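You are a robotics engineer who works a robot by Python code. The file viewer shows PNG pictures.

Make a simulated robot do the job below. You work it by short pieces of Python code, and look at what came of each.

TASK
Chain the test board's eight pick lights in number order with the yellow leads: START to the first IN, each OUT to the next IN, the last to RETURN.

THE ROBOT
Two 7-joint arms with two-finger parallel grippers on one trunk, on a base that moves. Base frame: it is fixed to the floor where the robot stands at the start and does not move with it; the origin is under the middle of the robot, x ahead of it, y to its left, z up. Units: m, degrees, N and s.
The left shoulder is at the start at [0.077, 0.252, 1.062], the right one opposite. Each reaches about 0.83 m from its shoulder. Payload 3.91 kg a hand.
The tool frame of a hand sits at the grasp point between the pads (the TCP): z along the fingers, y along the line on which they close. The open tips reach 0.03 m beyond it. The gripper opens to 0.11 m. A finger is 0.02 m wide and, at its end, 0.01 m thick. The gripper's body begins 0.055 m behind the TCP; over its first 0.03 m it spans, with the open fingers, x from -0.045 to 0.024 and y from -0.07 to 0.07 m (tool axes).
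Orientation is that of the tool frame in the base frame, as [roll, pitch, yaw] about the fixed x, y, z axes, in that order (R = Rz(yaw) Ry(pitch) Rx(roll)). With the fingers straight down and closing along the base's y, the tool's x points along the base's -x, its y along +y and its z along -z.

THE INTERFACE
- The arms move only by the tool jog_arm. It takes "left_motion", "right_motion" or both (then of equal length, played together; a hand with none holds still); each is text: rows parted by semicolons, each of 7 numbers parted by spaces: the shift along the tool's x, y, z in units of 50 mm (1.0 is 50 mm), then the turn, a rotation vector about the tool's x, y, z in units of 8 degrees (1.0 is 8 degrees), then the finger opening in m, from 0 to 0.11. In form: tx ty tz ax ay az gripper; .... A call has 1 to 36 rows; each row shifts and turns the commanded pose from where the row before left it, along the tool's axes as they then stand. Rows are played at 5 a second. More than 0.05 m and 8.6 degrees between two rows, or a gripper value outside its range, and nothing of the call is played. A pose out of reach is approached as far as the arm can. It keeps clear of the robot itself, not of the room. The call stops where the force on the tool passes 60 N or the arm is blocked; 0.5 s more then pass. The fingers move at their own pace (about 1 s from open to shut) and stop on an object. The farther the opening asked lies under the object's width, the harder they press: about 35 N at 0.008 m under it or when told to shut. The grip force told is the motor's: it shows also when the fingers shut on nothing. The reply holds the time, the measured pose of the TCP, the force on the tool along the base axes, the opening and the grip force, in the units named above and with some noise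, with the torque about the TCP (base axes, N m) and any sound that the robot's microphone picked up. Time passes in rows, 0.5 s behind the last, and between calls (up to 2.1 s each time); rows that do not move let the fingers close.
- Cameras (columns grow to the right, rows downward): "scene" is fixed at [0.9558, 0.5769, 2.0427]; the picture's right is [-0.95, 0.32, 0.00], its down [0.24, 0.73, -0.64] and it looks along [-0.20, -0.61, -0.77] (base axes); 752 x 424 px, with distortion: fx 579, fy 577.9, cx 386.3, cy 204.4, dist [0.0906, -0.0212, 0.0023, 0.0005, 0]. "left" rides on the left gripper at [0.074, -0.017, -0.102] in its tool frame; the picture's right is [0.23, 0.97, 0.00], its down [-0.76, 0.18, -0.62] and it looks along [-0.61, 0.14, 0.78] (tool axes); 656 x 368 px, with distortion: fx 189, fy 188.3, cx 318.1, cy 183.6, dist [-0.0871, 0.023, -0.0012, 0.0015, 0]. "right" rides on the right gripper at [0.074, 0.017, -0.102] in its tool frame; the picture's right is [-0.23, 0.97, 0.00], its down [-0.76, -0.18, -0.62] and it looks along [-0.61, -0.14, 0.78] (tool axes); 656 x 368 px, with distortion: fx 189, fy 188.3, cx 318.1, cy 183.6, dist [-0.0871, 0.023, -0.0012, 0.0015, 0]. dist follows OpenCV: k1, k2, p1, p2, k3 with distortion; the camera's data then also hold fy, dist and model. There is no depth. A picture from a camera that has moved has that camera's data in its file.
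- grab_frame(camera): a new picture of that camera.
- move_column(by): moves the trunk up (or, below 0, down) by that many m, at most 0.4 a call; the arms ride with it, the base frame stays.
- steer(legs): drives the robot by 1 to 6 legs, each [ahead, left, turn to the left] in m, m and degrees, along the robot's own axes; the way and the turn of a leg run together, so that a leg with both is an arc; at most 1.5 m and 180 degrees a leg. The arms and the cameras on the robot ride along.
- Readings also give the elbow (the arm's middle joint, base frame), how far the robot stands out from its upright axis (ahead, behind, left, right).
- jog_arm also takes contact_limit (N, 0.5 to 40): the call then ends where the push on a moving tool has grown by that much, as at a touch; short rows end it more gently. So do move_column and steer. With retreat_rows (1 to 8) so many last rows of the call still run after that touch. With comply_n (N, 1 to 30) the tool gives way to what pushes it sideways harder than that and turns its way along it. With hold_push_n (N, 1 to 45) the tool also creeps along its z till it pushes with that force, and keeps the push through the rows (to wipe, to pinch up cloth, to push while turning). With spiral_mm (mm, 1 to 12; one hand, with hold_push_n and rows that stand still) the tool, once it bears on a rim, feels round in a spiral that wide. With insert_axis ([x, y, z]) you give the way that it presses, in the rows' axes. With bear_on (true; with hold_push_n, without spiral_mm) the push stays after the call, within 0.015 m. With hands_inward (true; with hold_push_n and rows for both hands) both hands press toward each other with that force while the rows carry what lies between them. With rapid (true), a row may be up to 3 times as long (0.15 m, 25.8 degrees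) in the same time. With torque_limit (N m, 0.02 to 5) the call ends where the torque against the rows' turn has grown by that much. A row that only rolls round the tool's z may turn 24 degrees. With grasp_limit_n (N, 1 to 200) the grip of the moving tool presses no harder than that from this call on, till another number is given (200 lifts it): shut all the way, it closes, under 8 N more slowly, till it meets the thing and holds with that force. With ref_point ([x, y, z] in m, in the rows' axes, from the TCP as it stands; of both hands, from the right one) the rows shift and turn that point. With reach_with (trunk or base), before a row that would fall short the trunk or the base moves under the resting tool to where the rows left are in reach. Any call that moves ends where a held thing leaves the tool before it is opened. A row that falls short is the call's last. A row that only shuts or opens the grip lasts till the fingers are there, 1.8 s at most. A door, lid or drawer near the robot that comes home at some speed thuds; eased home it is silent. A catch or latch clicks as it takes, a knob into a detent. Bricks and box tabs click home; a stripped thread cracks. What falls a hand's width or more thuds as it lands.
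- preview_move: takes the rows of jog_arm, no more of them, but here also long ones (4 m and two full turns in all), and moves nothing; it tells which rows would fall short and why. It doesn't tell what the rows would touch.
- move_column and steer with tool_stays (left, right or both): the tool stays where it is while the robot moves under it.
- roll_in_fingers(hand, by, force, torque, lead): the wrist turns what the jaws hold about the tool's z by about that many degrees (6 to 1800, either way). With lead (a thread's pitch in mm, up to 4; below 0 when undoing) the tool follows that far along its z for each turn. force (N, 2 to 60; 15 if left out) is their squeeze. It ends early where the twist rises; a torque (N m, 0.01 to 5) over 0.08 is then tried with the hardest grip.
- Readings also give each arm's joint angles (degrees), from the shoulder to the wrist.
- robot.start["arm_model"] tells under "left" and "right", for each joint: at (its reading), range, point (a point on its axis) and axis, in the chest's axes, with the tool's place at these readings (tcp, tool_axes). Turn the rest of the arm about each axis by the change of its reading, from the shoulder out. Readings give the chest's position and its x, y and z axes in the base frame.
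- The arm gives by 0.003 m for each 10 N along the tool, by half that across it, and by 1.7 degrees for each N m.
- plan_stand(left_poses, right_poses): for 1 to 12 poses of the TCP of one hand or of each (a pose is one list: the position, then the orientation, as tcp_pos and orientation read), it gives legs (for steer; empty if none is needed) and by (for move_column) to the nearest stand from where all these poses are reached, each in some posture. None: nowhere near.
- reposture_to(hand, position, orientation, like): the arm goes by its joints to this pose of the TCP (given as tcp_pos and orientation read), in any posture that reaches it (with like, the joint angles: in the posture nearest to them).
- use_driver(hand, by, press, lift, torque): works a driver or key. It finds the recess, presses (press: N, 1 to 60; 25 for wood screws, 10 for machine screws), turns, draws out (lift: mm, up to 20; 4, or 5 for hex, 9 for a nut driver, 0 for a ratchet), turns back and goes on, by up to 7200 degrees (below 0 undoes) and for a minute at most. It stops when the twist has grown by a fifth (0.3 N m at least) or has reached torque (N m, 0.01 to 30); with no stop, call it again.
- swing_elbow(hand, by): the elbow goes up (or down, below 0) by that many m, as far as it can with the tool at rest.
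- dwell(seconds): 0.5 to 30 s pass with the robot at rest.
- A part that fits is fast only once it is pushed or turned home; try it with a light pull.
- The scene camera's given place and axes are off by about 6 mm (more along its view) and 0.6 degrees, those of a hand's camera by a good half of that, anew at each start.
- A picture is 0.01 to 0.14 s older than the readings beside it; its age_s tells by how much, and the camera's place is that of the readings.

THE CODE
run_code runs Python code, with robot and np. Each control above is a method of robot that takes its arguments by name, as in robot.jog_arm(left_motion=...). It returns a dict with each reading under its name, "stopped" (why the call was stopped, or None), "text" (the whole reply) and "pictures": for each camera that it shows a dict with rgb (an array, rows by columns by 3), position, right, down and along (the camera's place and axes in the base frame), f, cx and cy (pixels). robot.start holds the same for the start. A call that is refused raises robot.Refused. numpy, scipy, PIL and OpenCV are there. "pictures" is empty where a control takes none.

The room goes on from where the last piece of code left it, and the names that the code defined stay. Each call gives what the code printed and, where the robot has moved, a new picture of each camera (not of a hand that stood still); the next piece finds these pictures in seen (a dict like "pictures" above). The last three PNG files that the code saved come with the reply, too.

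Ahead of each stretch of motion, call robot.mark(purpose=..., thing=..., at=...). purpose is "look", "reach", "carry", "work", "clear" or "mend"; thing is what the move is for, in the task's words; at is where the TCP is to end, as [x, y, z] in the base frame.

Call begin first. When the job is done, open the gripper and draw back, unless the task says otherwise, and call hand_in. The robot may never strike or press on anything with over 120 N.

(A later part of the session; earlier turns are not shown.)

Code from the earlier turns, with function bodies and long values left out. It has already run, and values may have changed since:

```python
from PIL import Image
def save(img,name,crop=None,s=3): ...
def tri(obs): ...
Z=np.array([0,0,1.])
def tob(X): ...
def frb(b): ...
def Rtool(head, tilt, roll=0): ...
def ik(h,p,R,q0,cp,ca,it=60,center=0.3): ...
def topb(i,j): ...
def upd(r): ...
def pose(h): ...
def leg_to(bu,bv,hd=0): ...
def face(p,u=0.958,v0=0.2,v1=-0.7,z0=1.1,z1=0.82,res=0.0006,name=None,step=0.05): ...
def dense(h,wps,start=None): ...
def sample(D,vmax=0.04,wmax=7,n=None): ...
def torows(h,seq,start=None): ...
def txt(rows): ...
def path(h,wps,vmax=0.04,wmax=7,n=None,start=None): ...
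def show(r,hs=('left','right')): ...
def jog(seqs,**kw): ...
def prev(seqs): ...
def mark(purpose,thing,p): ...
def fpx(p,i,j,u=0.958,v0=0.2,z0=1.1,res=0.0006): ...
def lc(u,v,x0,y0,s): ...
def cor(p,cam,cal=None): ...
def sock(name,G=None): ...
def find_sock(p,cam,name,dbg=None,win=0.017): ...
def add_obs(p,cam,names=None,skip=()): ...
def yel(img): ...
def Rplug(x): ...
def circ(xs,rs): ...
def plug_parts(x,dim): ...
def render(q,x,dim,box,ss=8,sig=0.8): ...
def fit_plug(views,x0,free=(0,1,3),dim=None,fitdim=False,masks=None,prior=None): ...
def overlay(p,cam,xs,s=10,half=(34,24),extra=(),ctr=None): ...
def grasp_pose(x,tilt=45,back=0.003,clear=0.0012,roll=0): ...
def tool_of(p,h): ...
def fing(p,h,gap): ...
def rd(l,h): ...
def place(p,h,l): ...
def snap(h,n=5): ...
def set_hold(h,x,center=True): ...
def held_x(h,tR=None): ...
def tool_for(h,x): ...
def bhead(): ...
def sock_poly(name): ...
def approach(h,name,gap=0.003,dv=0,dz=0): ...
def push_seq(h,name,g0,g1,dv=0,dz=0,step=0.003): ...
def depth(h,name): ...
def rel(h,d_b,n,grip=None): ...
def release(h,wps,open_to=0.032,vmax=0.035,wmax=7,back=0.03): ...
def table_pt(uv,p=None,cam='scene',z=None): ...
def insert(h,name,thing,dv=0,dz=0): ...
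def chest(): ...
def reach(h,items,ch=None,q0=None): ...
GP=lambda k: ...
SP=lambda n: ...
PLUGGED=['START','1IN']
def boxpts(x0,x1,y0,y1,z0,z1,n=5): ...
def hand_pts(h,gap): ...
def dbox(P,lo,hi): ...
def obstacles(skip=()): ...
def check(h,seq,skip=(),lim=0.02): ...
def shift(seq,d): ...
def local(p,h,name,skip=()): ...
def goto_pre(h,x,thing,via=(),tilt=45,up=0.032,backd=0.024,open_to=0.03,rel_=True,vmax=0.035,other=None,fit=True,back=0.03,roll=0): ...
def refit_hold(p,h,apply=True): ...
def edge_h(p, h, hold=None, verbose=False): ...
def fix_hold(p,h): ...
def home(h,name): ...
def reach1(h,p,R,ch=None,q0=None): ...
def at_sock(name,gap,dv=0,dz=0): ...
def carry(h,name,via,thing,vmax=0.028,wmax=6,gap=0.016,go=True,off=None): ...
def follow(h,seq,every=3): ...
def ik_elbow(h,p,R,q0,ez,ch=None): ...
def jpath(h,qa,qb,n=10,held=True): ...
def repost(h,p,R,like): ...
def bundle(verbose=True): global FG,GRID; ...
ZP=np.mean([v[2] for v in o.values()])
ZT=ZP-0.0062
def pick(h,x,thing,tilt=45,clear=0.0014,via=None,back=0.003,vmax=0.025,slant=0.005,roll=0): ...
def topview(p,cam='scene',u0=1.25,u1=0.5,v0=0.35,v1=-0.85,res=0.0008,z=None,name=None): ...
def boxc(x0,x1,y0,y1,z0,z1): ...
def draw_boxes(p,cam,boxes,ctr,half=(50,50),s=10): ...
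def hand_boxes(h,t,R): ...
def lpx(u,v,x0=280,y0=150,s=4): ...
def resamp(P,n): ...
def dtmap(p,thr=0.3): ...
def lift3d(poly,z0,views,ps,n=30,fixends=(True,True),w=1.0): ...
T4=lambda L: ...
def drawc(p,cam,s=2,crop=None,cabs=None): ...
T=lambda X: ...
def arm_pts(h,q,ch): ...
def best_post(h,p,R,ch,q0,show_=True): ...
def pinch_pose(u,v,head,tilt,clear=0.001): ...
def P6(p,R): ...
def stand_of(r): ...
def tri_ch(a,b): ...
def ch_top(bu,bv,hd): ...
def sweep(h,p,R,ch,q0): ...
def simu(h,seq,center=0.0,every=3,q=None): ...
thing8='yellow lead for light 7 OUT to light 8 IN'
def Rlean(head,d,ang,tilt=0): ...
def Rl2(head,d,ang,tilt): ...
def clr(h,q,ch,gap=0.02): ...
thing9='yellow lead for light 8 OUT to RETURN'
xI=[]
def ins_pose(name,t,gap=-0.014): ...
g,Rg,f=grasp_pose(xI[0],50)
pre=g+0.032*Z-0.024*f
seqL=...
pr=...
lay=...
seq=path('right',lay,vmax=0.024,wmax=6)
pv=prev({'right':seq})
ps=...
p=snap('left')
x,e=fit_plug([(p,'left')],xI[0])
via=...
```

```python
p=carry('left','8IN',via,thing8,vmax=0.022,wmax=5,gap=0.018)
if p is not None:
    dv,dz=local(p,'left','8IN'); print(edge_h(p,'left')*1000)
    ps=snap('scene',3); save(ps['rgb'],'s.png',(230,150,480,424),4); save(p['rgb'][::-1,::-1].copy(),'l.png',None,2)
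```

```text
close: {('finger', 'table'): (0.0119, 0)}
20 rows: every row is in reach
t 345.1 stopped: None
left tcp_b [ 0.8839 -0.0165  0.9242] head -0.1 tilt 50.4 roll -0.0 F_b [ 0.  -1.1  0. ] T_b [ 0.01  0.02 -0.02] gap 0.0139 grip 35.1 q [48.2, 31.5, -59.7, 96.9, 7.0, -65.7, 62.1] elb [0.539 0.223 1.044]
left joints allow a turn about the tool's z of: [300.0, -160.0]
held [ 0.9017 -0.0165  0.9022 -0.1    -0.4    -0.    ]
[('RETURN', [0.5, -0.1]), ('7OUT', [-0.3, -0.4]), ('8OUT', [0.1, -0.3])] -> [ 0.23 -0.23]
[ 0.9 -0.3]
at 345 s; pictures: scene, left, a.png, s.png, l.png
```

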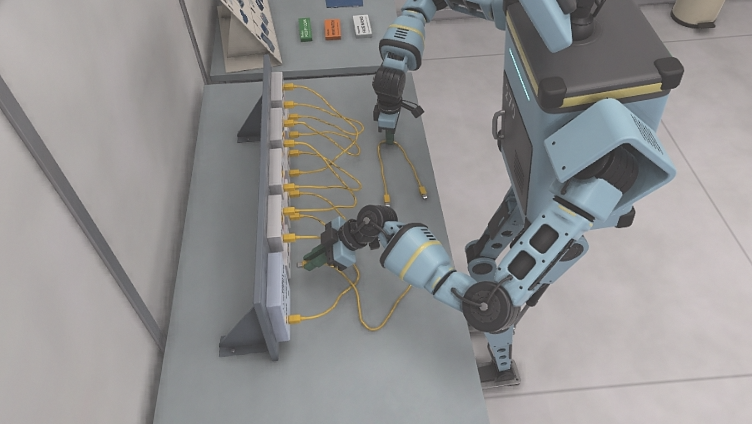

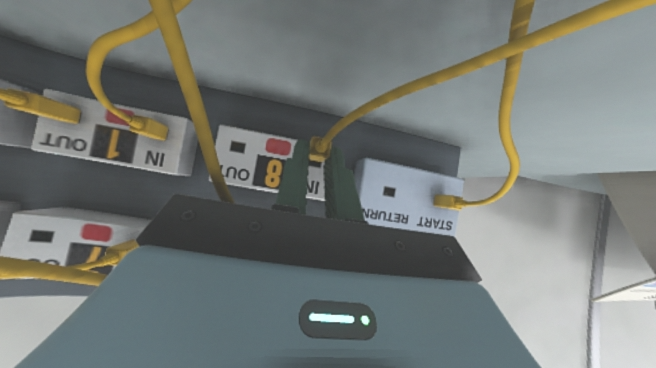

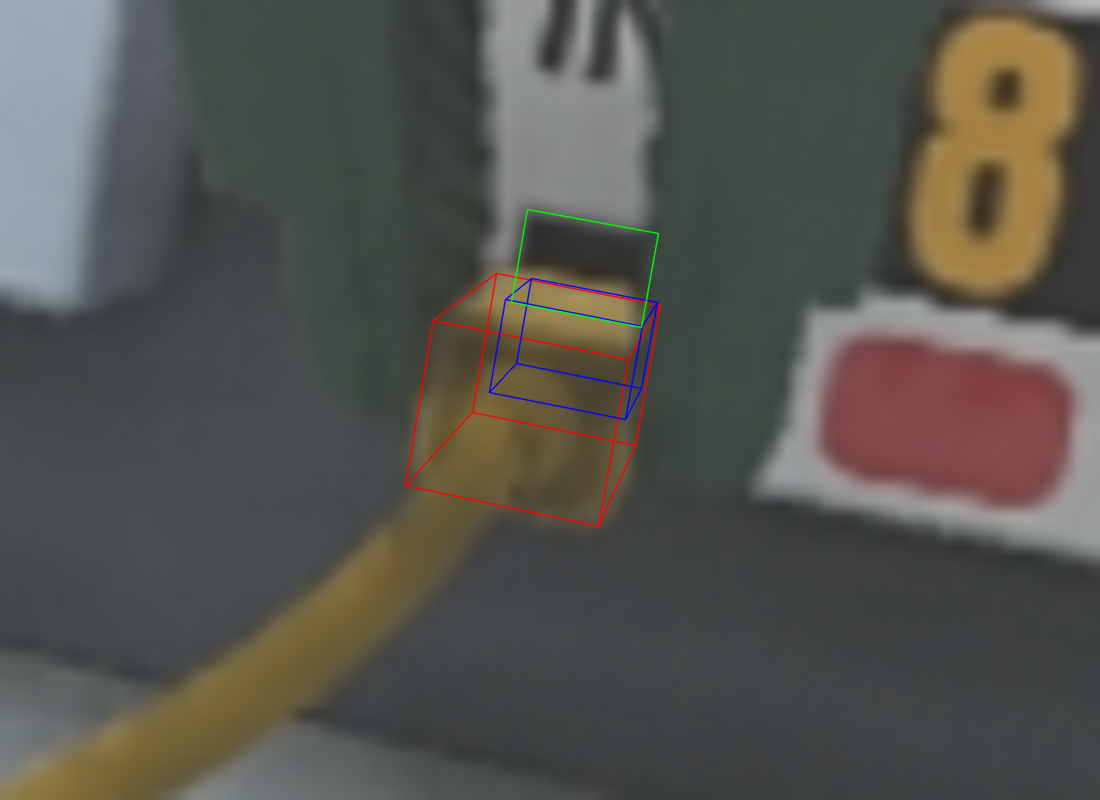

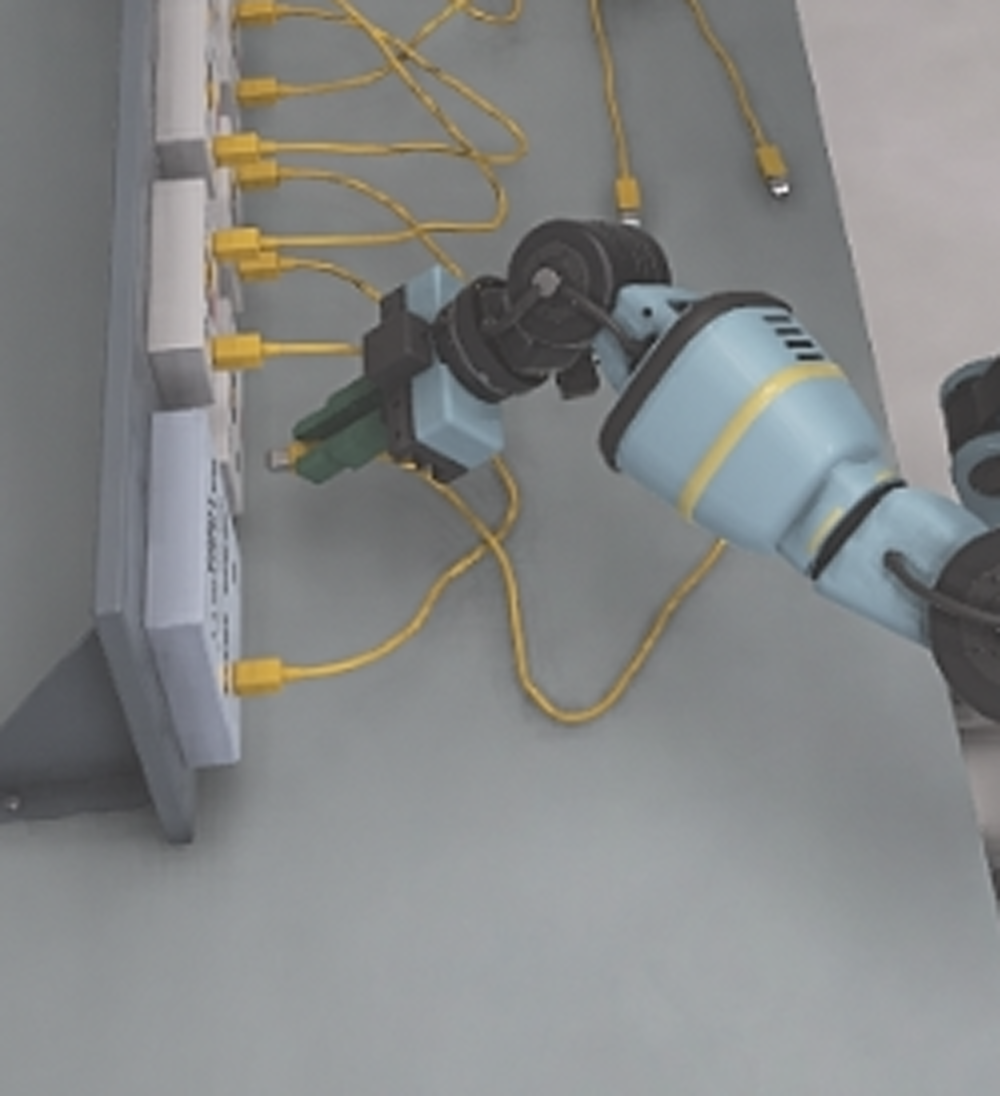

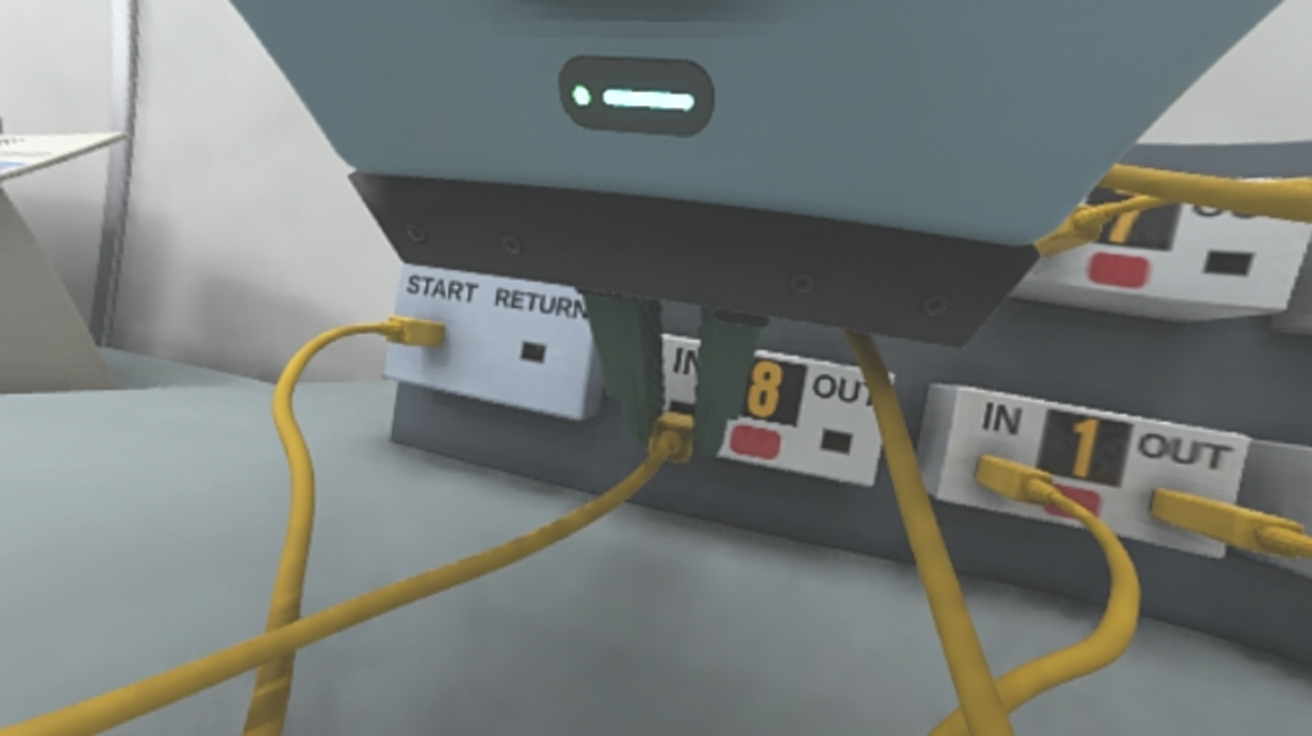

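```python
if fix_hold(p,'left'):
    ok=insert('left','8IN',thing8,dv,dz); print(ok)
    if ok: PLUGGED.append('8IN')
ps=snap('scene',4); save(ps['rgb'],'s.png',(230,150,480,424),4); pr=snap('right',3); save(pr['rgb'],'r.png',None,2)
```

```text
edges mm [ 0.9 -0.3]
t 347.1 stopped: None
left tcp_b [ 0.9066 -0.0132  0.9276] head -0.6 tilt 50.1 roll 0.1 F_b [-5.5  1.2  1.9] T_b [ 0.06 -0.13  0.05] gap 0.0139 grip 35.0 q [50.4, 30.2, -59.1, 92.3, 9.5, -63.3, 59.3] elb [0.55  0.211 1.05 ]
left joints allow a turn about the tool's z of: [300.0, -160.0]
nose tip from socket (in, left, up) mm [ 4.4 -0.2  0.1] angles [-0.6 -0.1  0.1]
nose tip from socket (in, left, up) mm [ 4.4 -0.2  0.1] angles [-0.6 -0.1  0.1]
t 348.6 stopped: None
left tcp_b [ 0.9149 -0.0118  0.9279] head -0.6 tilt 49.8 roll 0.2 F_b [-17.3   1.8   2.4] T_b [ 0.11 -0.07  0.13] gap 0.0139 grip 35.1 q [51.4, 29.2, -59.0, 89.7, 10.4, -62.4, 58.2] elb [0.556 0.21  1.05 ]
left joints allow a turn about the tool's z of: [300.0, -170.0]
heard: snap
nose tip from socket (in, left, up) mm [12.6  1.3  0.2] angles [-0.6  0.2  0.2]
t 349.3 stopped: None
left tcp_b [ 0.9145 -0.0117  0.9275] head -0.8 tilt 50.4 roll -0.0 F_b [ 3.3 -1.2  1. ] T_b [ 0.01 -0.25  0.  ] gap 0.0139 grip 35.4 q [51.5, 30.0, -59.9, 90.7, 9.8, -62.1, 59.6] elb [0.555 0.212 1.054]
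left joints allow a turn about the tool's z of: [300.0, -170.0]
nose tip from socket (in, left, up) mm [12.5  1.2  0.3] angles [-0.8 -0.4 -0. ]
True
at 349 s; pictures: scene, left, s.png, r.png
```

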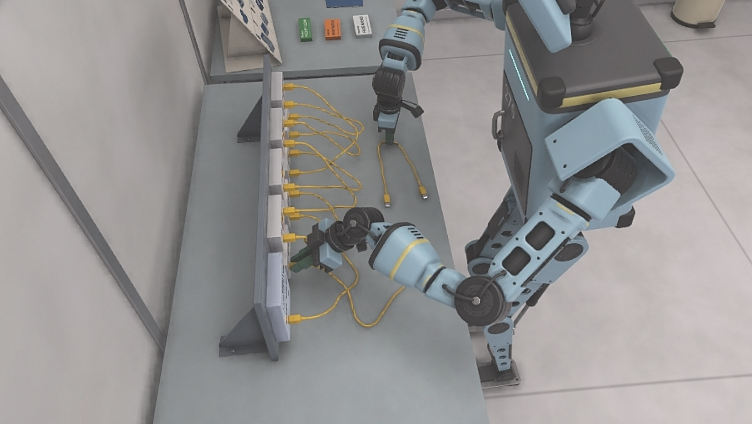

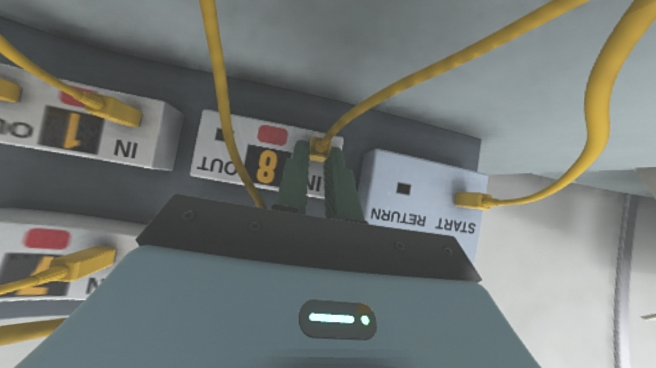

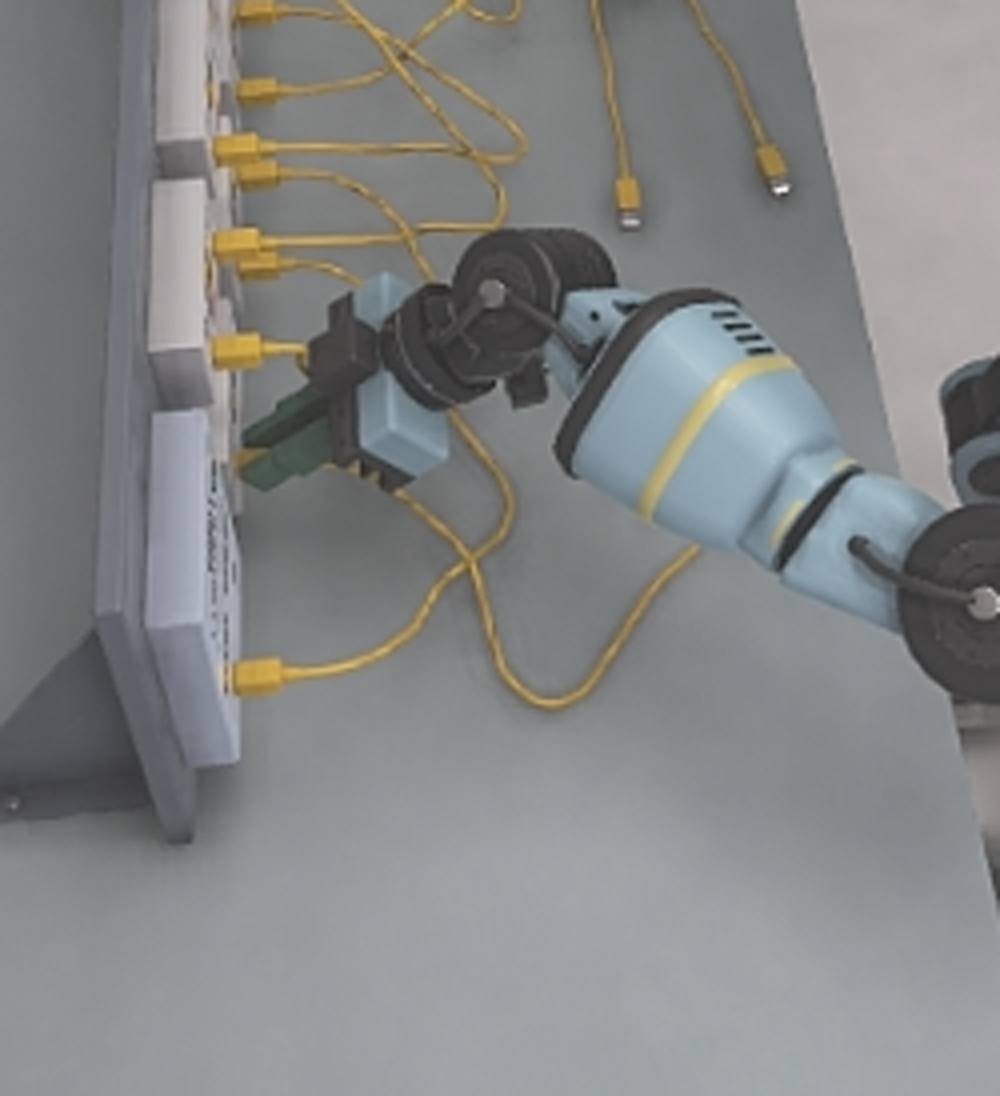

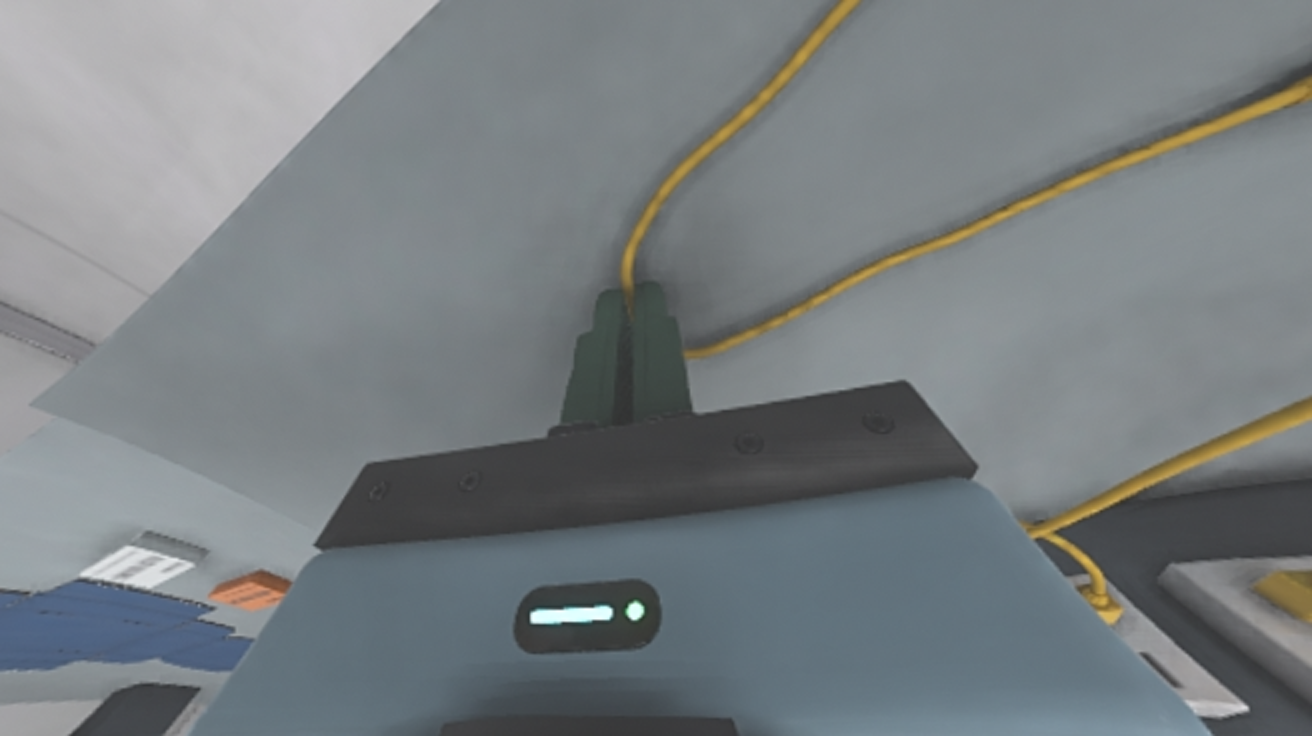

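```python
P=np.array([table_pt((a/4+229.5,b/4+149.5),ps,'scene',ZT+0.003) for a,b in ((550,706),(600,668),(650,592),(698,548))]); print(P.round(3))
h='left'
x0=np.array([0.603,-0.015,ZP,-136,0,0])
g,Rg,f=grasp_pose(x0,45); pre=g+0.05*Z-0.035*f
wps=[(frb([0.80,0.005,1.015]),Rtool(-8,42)),(frb([0.72,0.05,1.02]),Rtool(-65,28)),(pre,Rg,0.03)]
seq=release(h,wps,open_to=0.028,vmax=0.035,back=0.04)
simu(h,seq+[(g,Rg,0.03)],every=3); check(h,seq[1:]); pv=prev({h:seq+[(g,Rg,0.03)]})
if 'every row is in reach' in pv['text']:
    mark('reach',thing8,g); r=jog({h:seq})
    p=snap('left'); ps=snap('scene',4); save(ps['rgb'],'s.png',(230,150,480,424),4); save(p['rgb'][::-1,::-1].copy(),'l.png',None,2)
```

```text
[[0.779 0.13  0.844]
 [0.748 0.109 0.844]
 [0.713 0.062 0.844]
 [0.681 0.036 0.844]]
0 0.0 [ 51.  30. -60.  91.  10. -62.  60.] tcp [ 0.915 -0.012  0.928] elb [0.554 0.212 1.053] fore 0.148
3 0.0 [ 51.  38. -58. 111.  18. -75.  58.] tcp [ 0.846 -0.007  0.984] elb [0.537 0.256 1.07 ] fore 0.209
6 0.0 [ 52.  50. -55. 125.  36. -76.  48.] tcp [0.781 0.014 1.017] elb [0.51  0.309 1.106] fore 0.257
9 0.0 [ 54.  60. -55. 126.  56. -66.  24.] tcp [0.751 0.035 1.019] elb [0.483 0.346 1.142] fore 0.270
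12 0.0 [ 57.  64. -56. 123.  75. -66.  -4.] tcp [0.728 0.049 1.02 ] elb [0.474 0.359 1.163] fore 0.261
15 0.0 [ 56.  66. -56. 120.  91. -67. -31.] tcp [0.704 0.049 1.015] elb [0.469 0.363 1.166] fore 0.249
18 0.0 [ 54.  64. -57. 114. 102. -71. -57.] tcp [0.68  0.046 0.992] elb [0.471 0.357 1.153] fore 0.226
21 0.0 [ 52.  58. -59. 107. 106. -79. -79.] tcp [0.657 0.036 0.956] elb [0.486 0.338 1.127] fore 0.198
24 0.0 [ 51.  51. -63. 100. 106. -86. -95.] tcp [0.641 0.021 0.92 ] elb [0.504 0.311 1.102] fore 0.181
25 0.0 [ 46.  48. -66. 100. 101. -81. -95.] tcp [ 0.615 -0.003  0.87 ] elb [0.497 0.299 1.078] fore 0.204
{('finger', 'board'): (0.0, 0)}
close: {('finger', 'mods'): (0.0148, 0), ('finger', '8IN'): (0.0043, 0)}
26 rows: every row is in reach
t 354.9 stopped: None
left tcp_b [0.637  0.0201 0.9233] head -136.1 tilt 45.6 roll -0.1 F_b [-0.1 -0.1 -0.3] T_b [-0.02 -0.01 -0.01] gap 0.0288 grip 0.1 q [48.9, 50.6, -60.2, 100.6, 105.7, -87.8, -94.4] elb [0.502 0.312 1.096]
left joints allow a turn about the tool's z of: [80.0, -270.0]
at 355 s; pictures: scene, left, s.png, l.png
```

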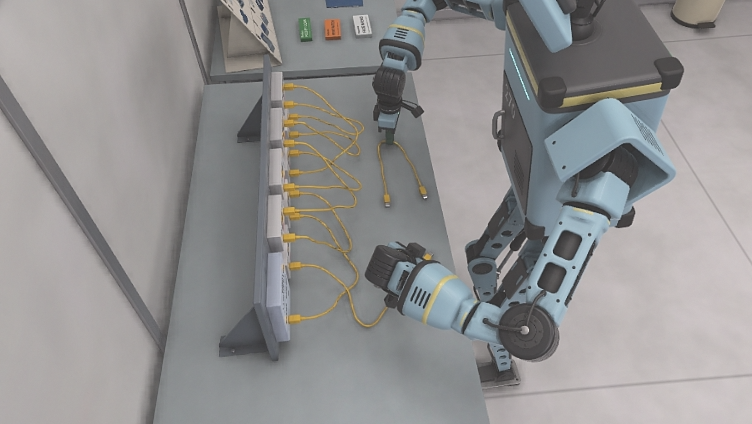

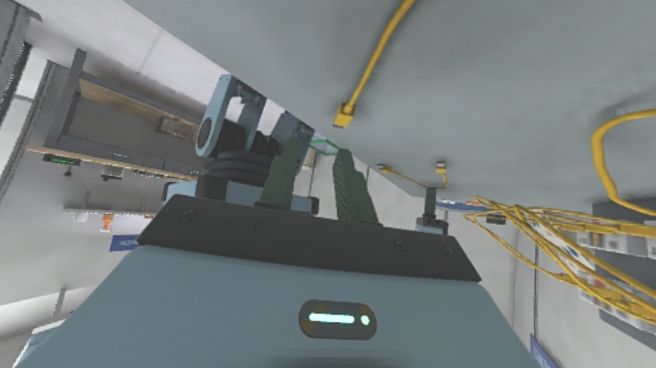

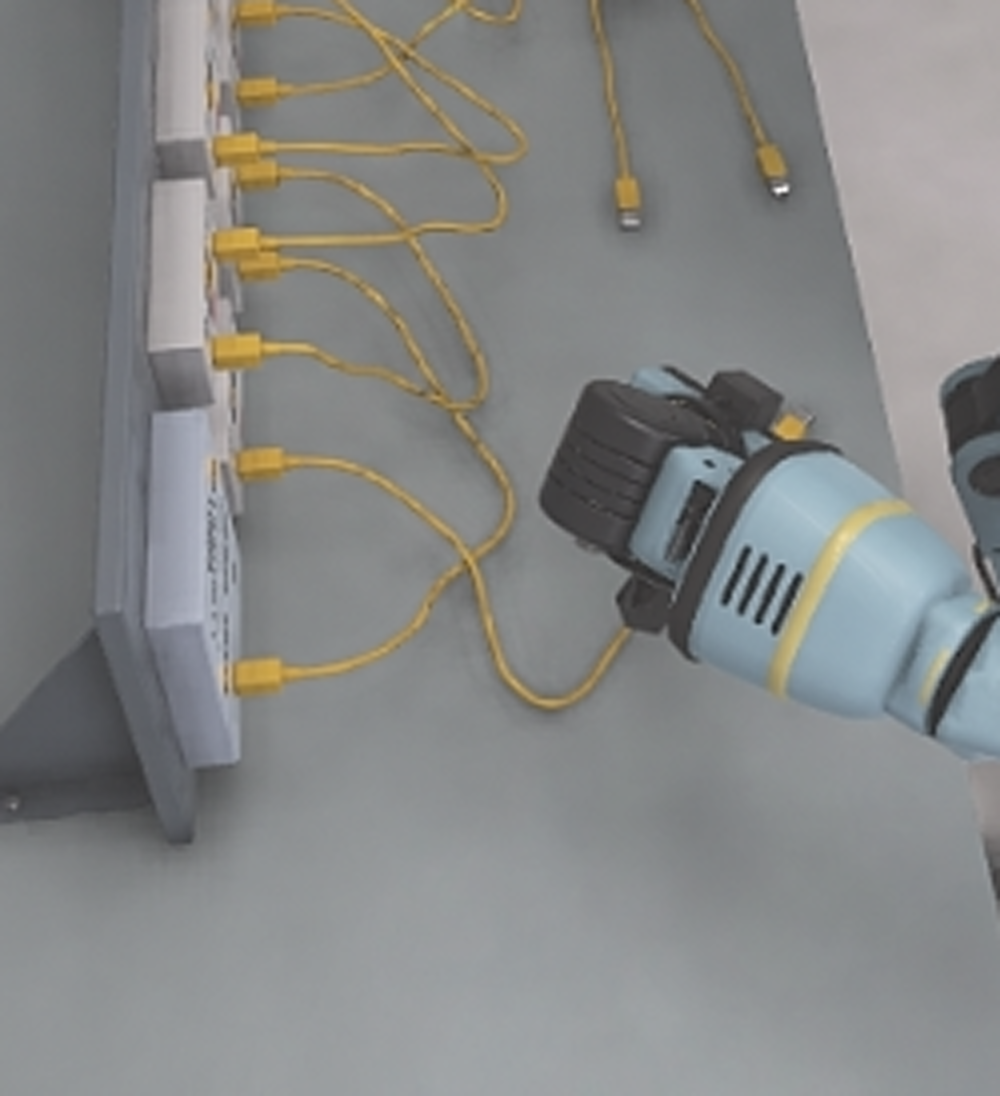

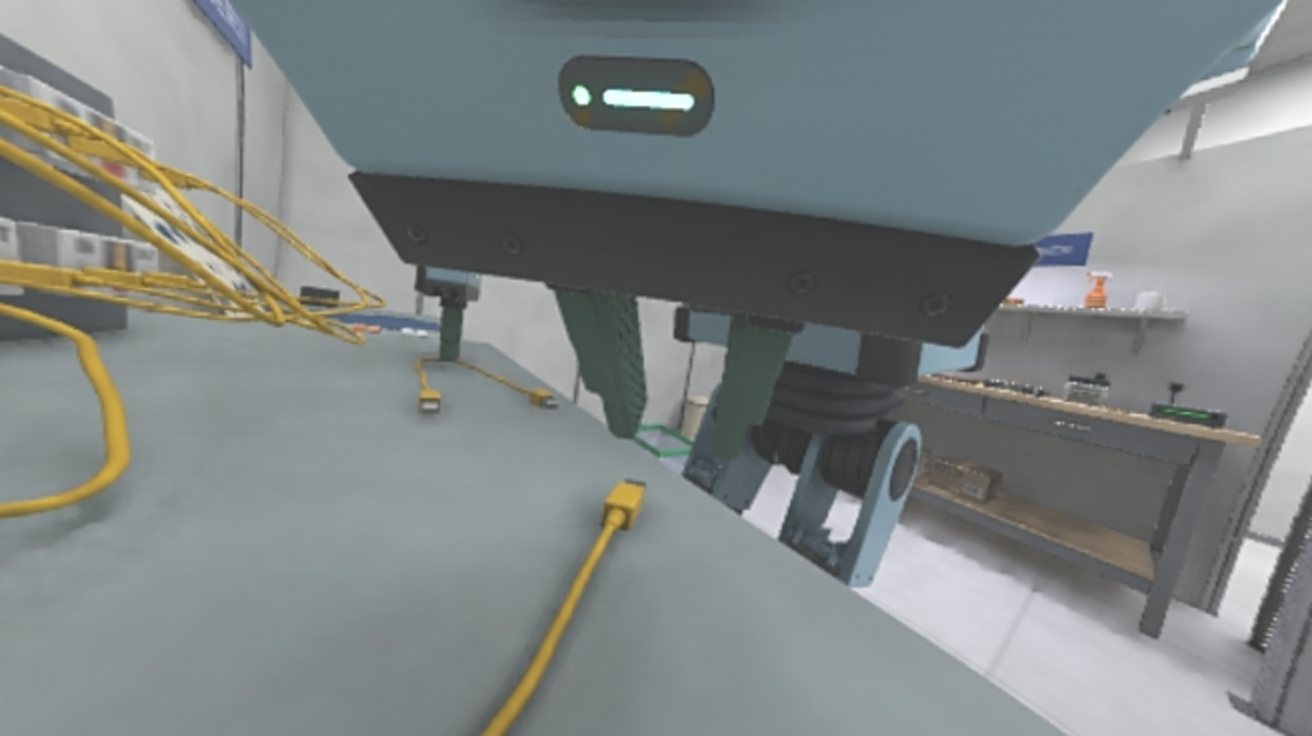

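```python
x0=np.r_[table_pt((344,116),p,'left'),-138,0,0]
x,e=fit_plug([(p,'left')],x0); x2,e2=fit_plug([(p,'left')],x,(0,1,3,5)); print(x,e,x2,e2)
Image.fromarray(overlay(p,'left',[x],s=10,half=(50,40))).save('a.png')
if e<0.17 and abs(x2[5])<12:
    ok=pick('left',x,thing8,tilt=45,slant=0.008); print(ok)
    pl=snap('left'); save(overlay(pl,'left',[held_x('left')]),'o.png',None,1); print(edge_h(pl,'left')*1000)
```

```text
[   0.6148   -0.035     0.8472 -134.222     0.        0.    ] 0.09231245 [   0.6151   -0.0346    0.8472 -134.2533    0.        2.2942] 0.100330256
t 357.1 stopped: None
left tcp_b [ 0.628  -0.0227  0.8706] head -134.3 tilt 45.1 roll -0.1 F_b [-0.3  0.   0.1] T_b [0. 0. 0.] gap 0.0139 grip 34.8 q [46.2, 44.8, -64.6, 97.7, 99.8, -80.6, -92.8] elb [0.505 0.285 1.069]
left joints allow a turn about the tool's z of: [80.0, -270.0]
hold [0.0045 0.     0.0287] FLAT
True
[0.9 0.6]
at 357 s; pictures: scene, left, a.png, o.png
```

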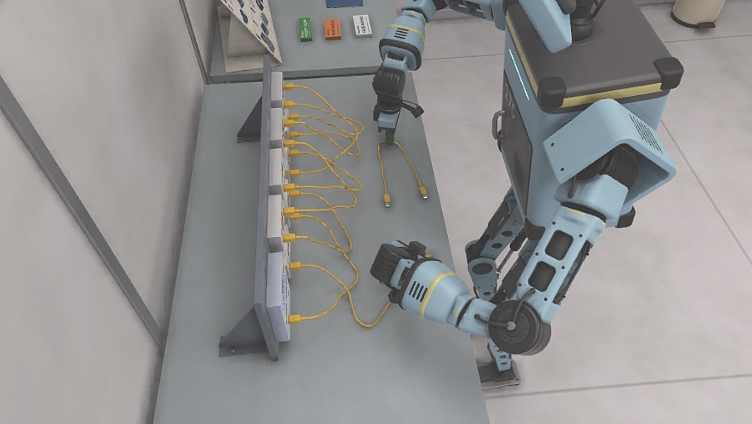

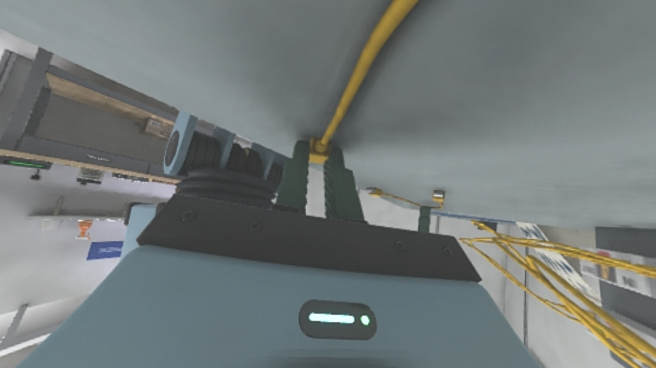

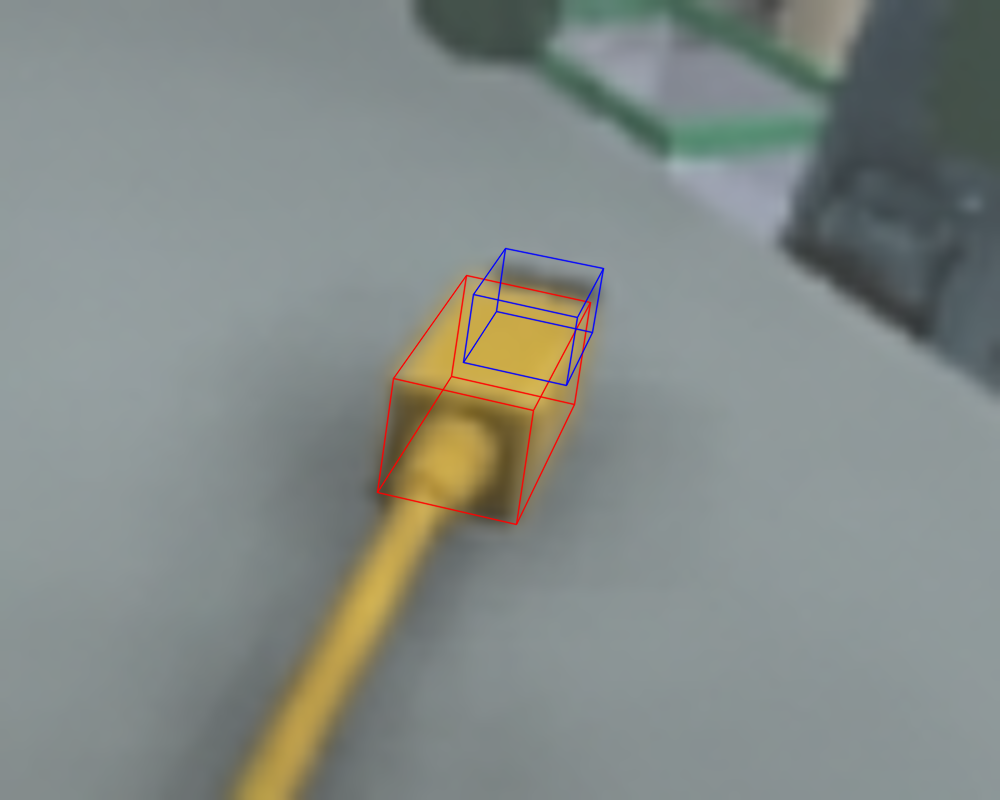

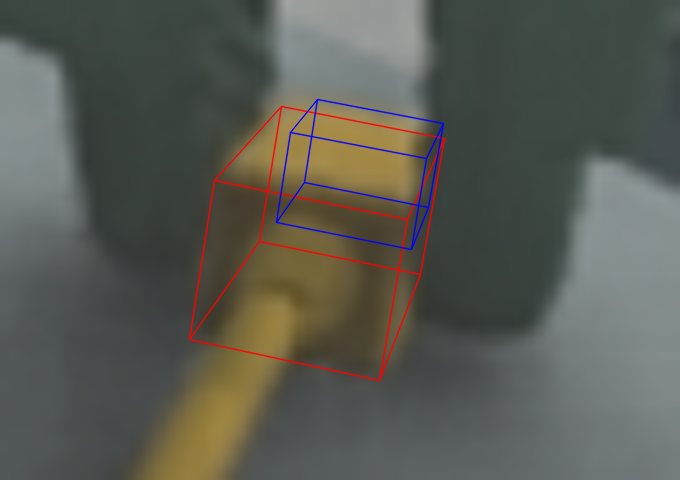

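```python
via=[[0.62,-0.042,0.885,-130],[0.645,-0.085,0.97,-100],[0.70,-0.17,1.04,-55],[0.79,-0.235,1.045,-16],[0.85,-0.243,1.02,-3]]
simu('left',path('left',[tool_for('left',np.r_[w_,0,0]) for w_ in via]+[tool_for('left',at_sock('7OUT',-0.014))],vmax=0.028,wmax=6),every=4)
p=carry('left','7OUT',via,thing8)
if p is not None:
    dv,dz=local(p,'left','7OUT'); print(edge_h(p,'left')*1000)
    ps=snap('scene',3); save(ps['rgb'],'s.png',(230,80,480,360),4); save(p['rgb'][::-1,::-1].copy(),'l.png',None,2)
```

```text
0 0.0 [ 47.  46. -64. 100. 101. -80. -90.] tcp [ 0.629 -0.025  0.886] elb [0.505 0.288 1.074] fore 0.196
4 0.0 [ 48.  52. -58. 116.  99. -69. -61.] tcp [ 0.641 -0.052  0.968] elb [0.496 0.314 1.099] fore 0.227
8 0.0 [ 51.  51. -57. 127.  82. -59. -24.] tcp [ 0.657 -0.09   1.02 ] elb [0.505 0.312 1.106] fore 0.266
12 0.0 [ 55.  40. -58. 133.  55. -68.  17.] tcp [ 0.68  -0.139  1.058] elb [0.546 0.263 1.09 ] fore 0.286
16 0.0 [ 58.  24. -62. 128.  32. -86.  43.] tcp [ 0.714 -0.187  1.066] elb [0.584 0.176 1.068] fore 0.279
20 0.0 [ 61.   8. -64. 111.  17. -98.  58.] tcp [ 0.773 -0.23   1.068] elb [0.607 0.085 1.073] fore 0.252
24 0.0 [ 65.  -1. -63.  83.  11. -89.  62.] tcp [ 0.874 -0.242  1.04 ] elb [0.618 0.034 1.094] fore 0.178
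26 0.0 [ 68.  -3. -62.  72.  12. -83.  60.] tcp [ 0.915 -0.239  1.039] elb [0.625 0.021 1.11 ] fore 0.151
{('finger', 'board'): (0.001, 26)}
close: {('finger', 'table'): (0.0164, 0)}
26 rows: every row is in reach
t 362.8 stopped: None
left tcp_b [ 0.8845 -0.2427  1.0318] head -0.7 tilt 45.0 roll 0.2 F_b [ 0.3 -0.6 -0.7] T_b [ 0.02  0.   -0.01] gap 0.0139 grip 34.7 q [65.0, -2.4, -62.4, 78.5, 9.8, -87.2, 61.7] elb [0.618 0.027 1.095]
left joints allow a turn about the tool's z of: [280.0, -80.0]
held [ 0.9016 -0.2428  1.0083 -0.6879 -0.0004  0.2121]
no sockets seen
[ 0.6 -0.2]
at 363 s; pictures: scene, left, a.png, s.png, l.png
```

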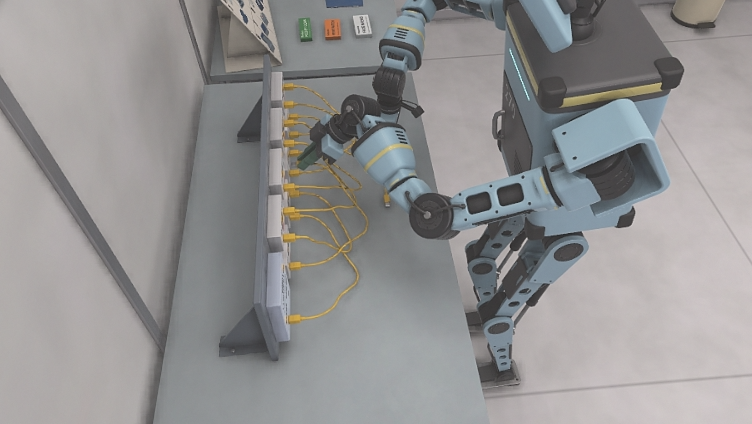

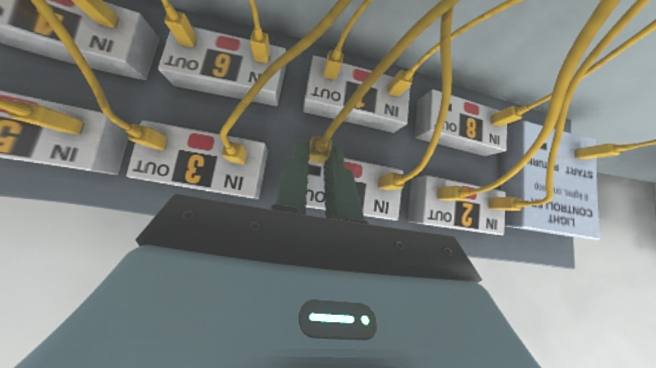

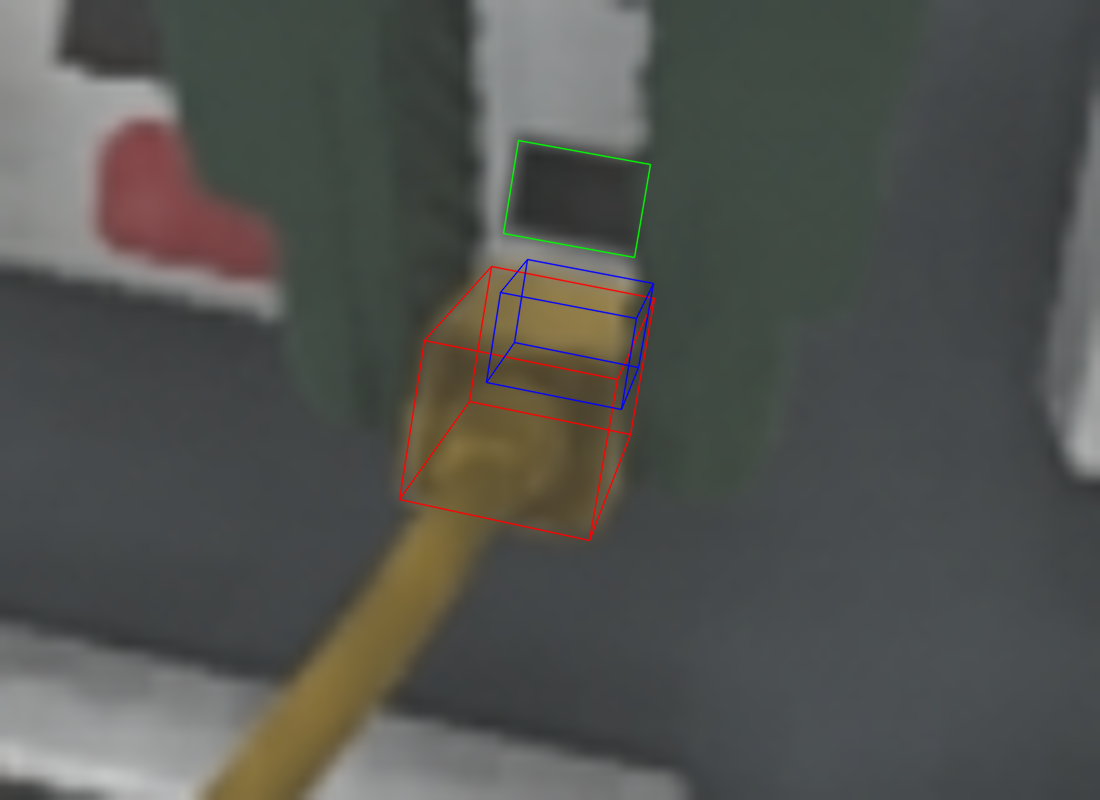

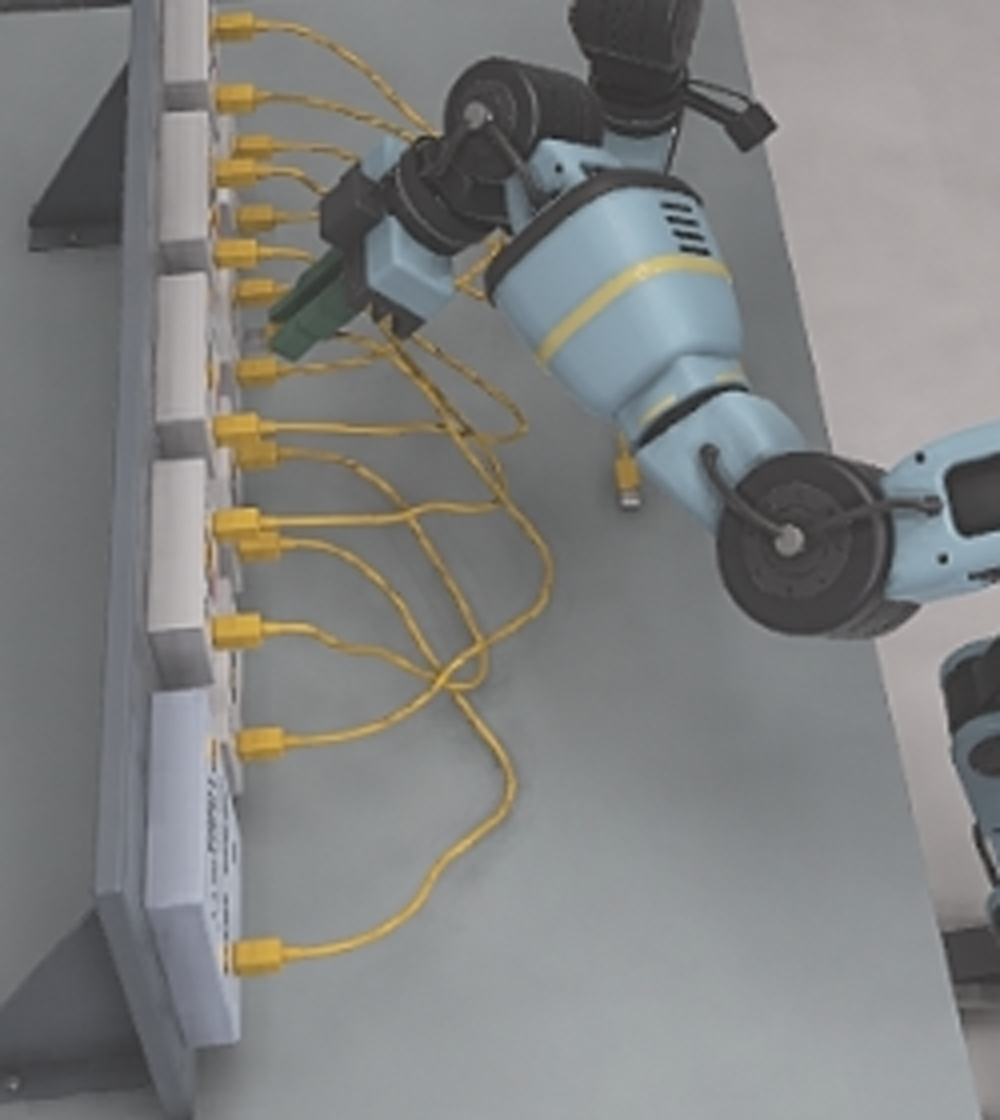

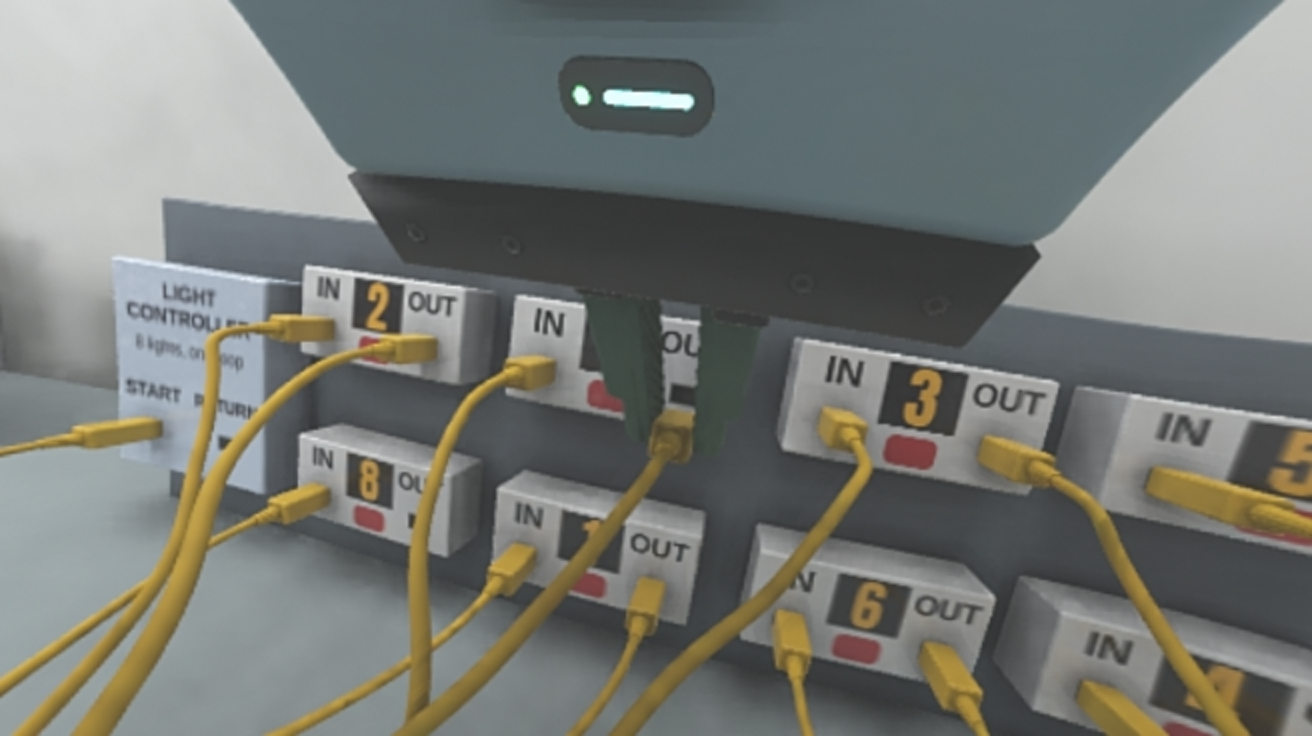

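```python
if fix_hold(p,'left'):
    ok=insert('left','7OUT',thing8,0.0,0.0001); print(ok)
    if ok: PLUGGED.append('7OUT')
ps=snap('scene',4); save(ps['rgb'],'s.png',(230,80,480,360),4); pl=snap('left',4)
```

```text
edges mm [ 0.6 -0.2]
t 364.6 stopped: None
left tcp_b [ 0.9053 -0.2395  1.0377] head -0.6 tilt 44.9 roll 0.3 F_b [-1.5 -0.4 -0.5] T_b [-0.03  0.03 -0.02] gap 0.0139 grip 35.2 q [66.8, -3.0, -60.9, 74.3, 11.0, -84.9, 59.5] elb [0.621 0.023 1.099]
left joints allow a turn about the tool's z of: [270.0, -90.0]
nose tip from socket (in, left, up) mm [ 4.7 -0.6 -1.3] angles [-0.6  0.1  0.3]
nose tip from socket (in, left, up) mm [ 4.7 -0.6 -1.3] angles [-0.6  0.1  0.3]
t 365.8 stopped: None
left tcp_b [ 0.9142 -0.2391  1.0387] head -0.1 tilt 44.7 roll 0.4 F_b [-11.6   2.9   2.4] T_b [0.05 0.19 0.08] gap 0.0139 grip 34.9 q [67.8, -4.3, -60.4, 70.4, 11.2, -83.1, 58.8] elb [0.623 0.015 1.106]
left joints allow a turn about the tool's z of: [270.0, -90.0]
heard: snap
nose tip from socket (in, left, up) mm [13.5  0.1 -0.4] angles [-0.1  0.3  0.4]
t 366.5 stopped: None
left tcp_b [ 0.9139 -0.239   1.0384] head -0.4 tilt 45.1 roll 0.1 F_b [ 3.2 -0.5 -1. ] T_b [-0.03 -0.05 -0.03] gap 0.0139 grip 34.4 q [67.3, -3.7, -60.5, 71.9, 10.6, -83.4, 59.2] elb [0.622 0.017 1.109]
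left joints allow a turn about the tool's z of: [270.0, -90.0]
nose tip from socket (in, left, up) mm [13.5  0.  -0.4] angles [-0.4 -0.1  0.1]
True
at 366 s; pictures: scene, left, s.png
```

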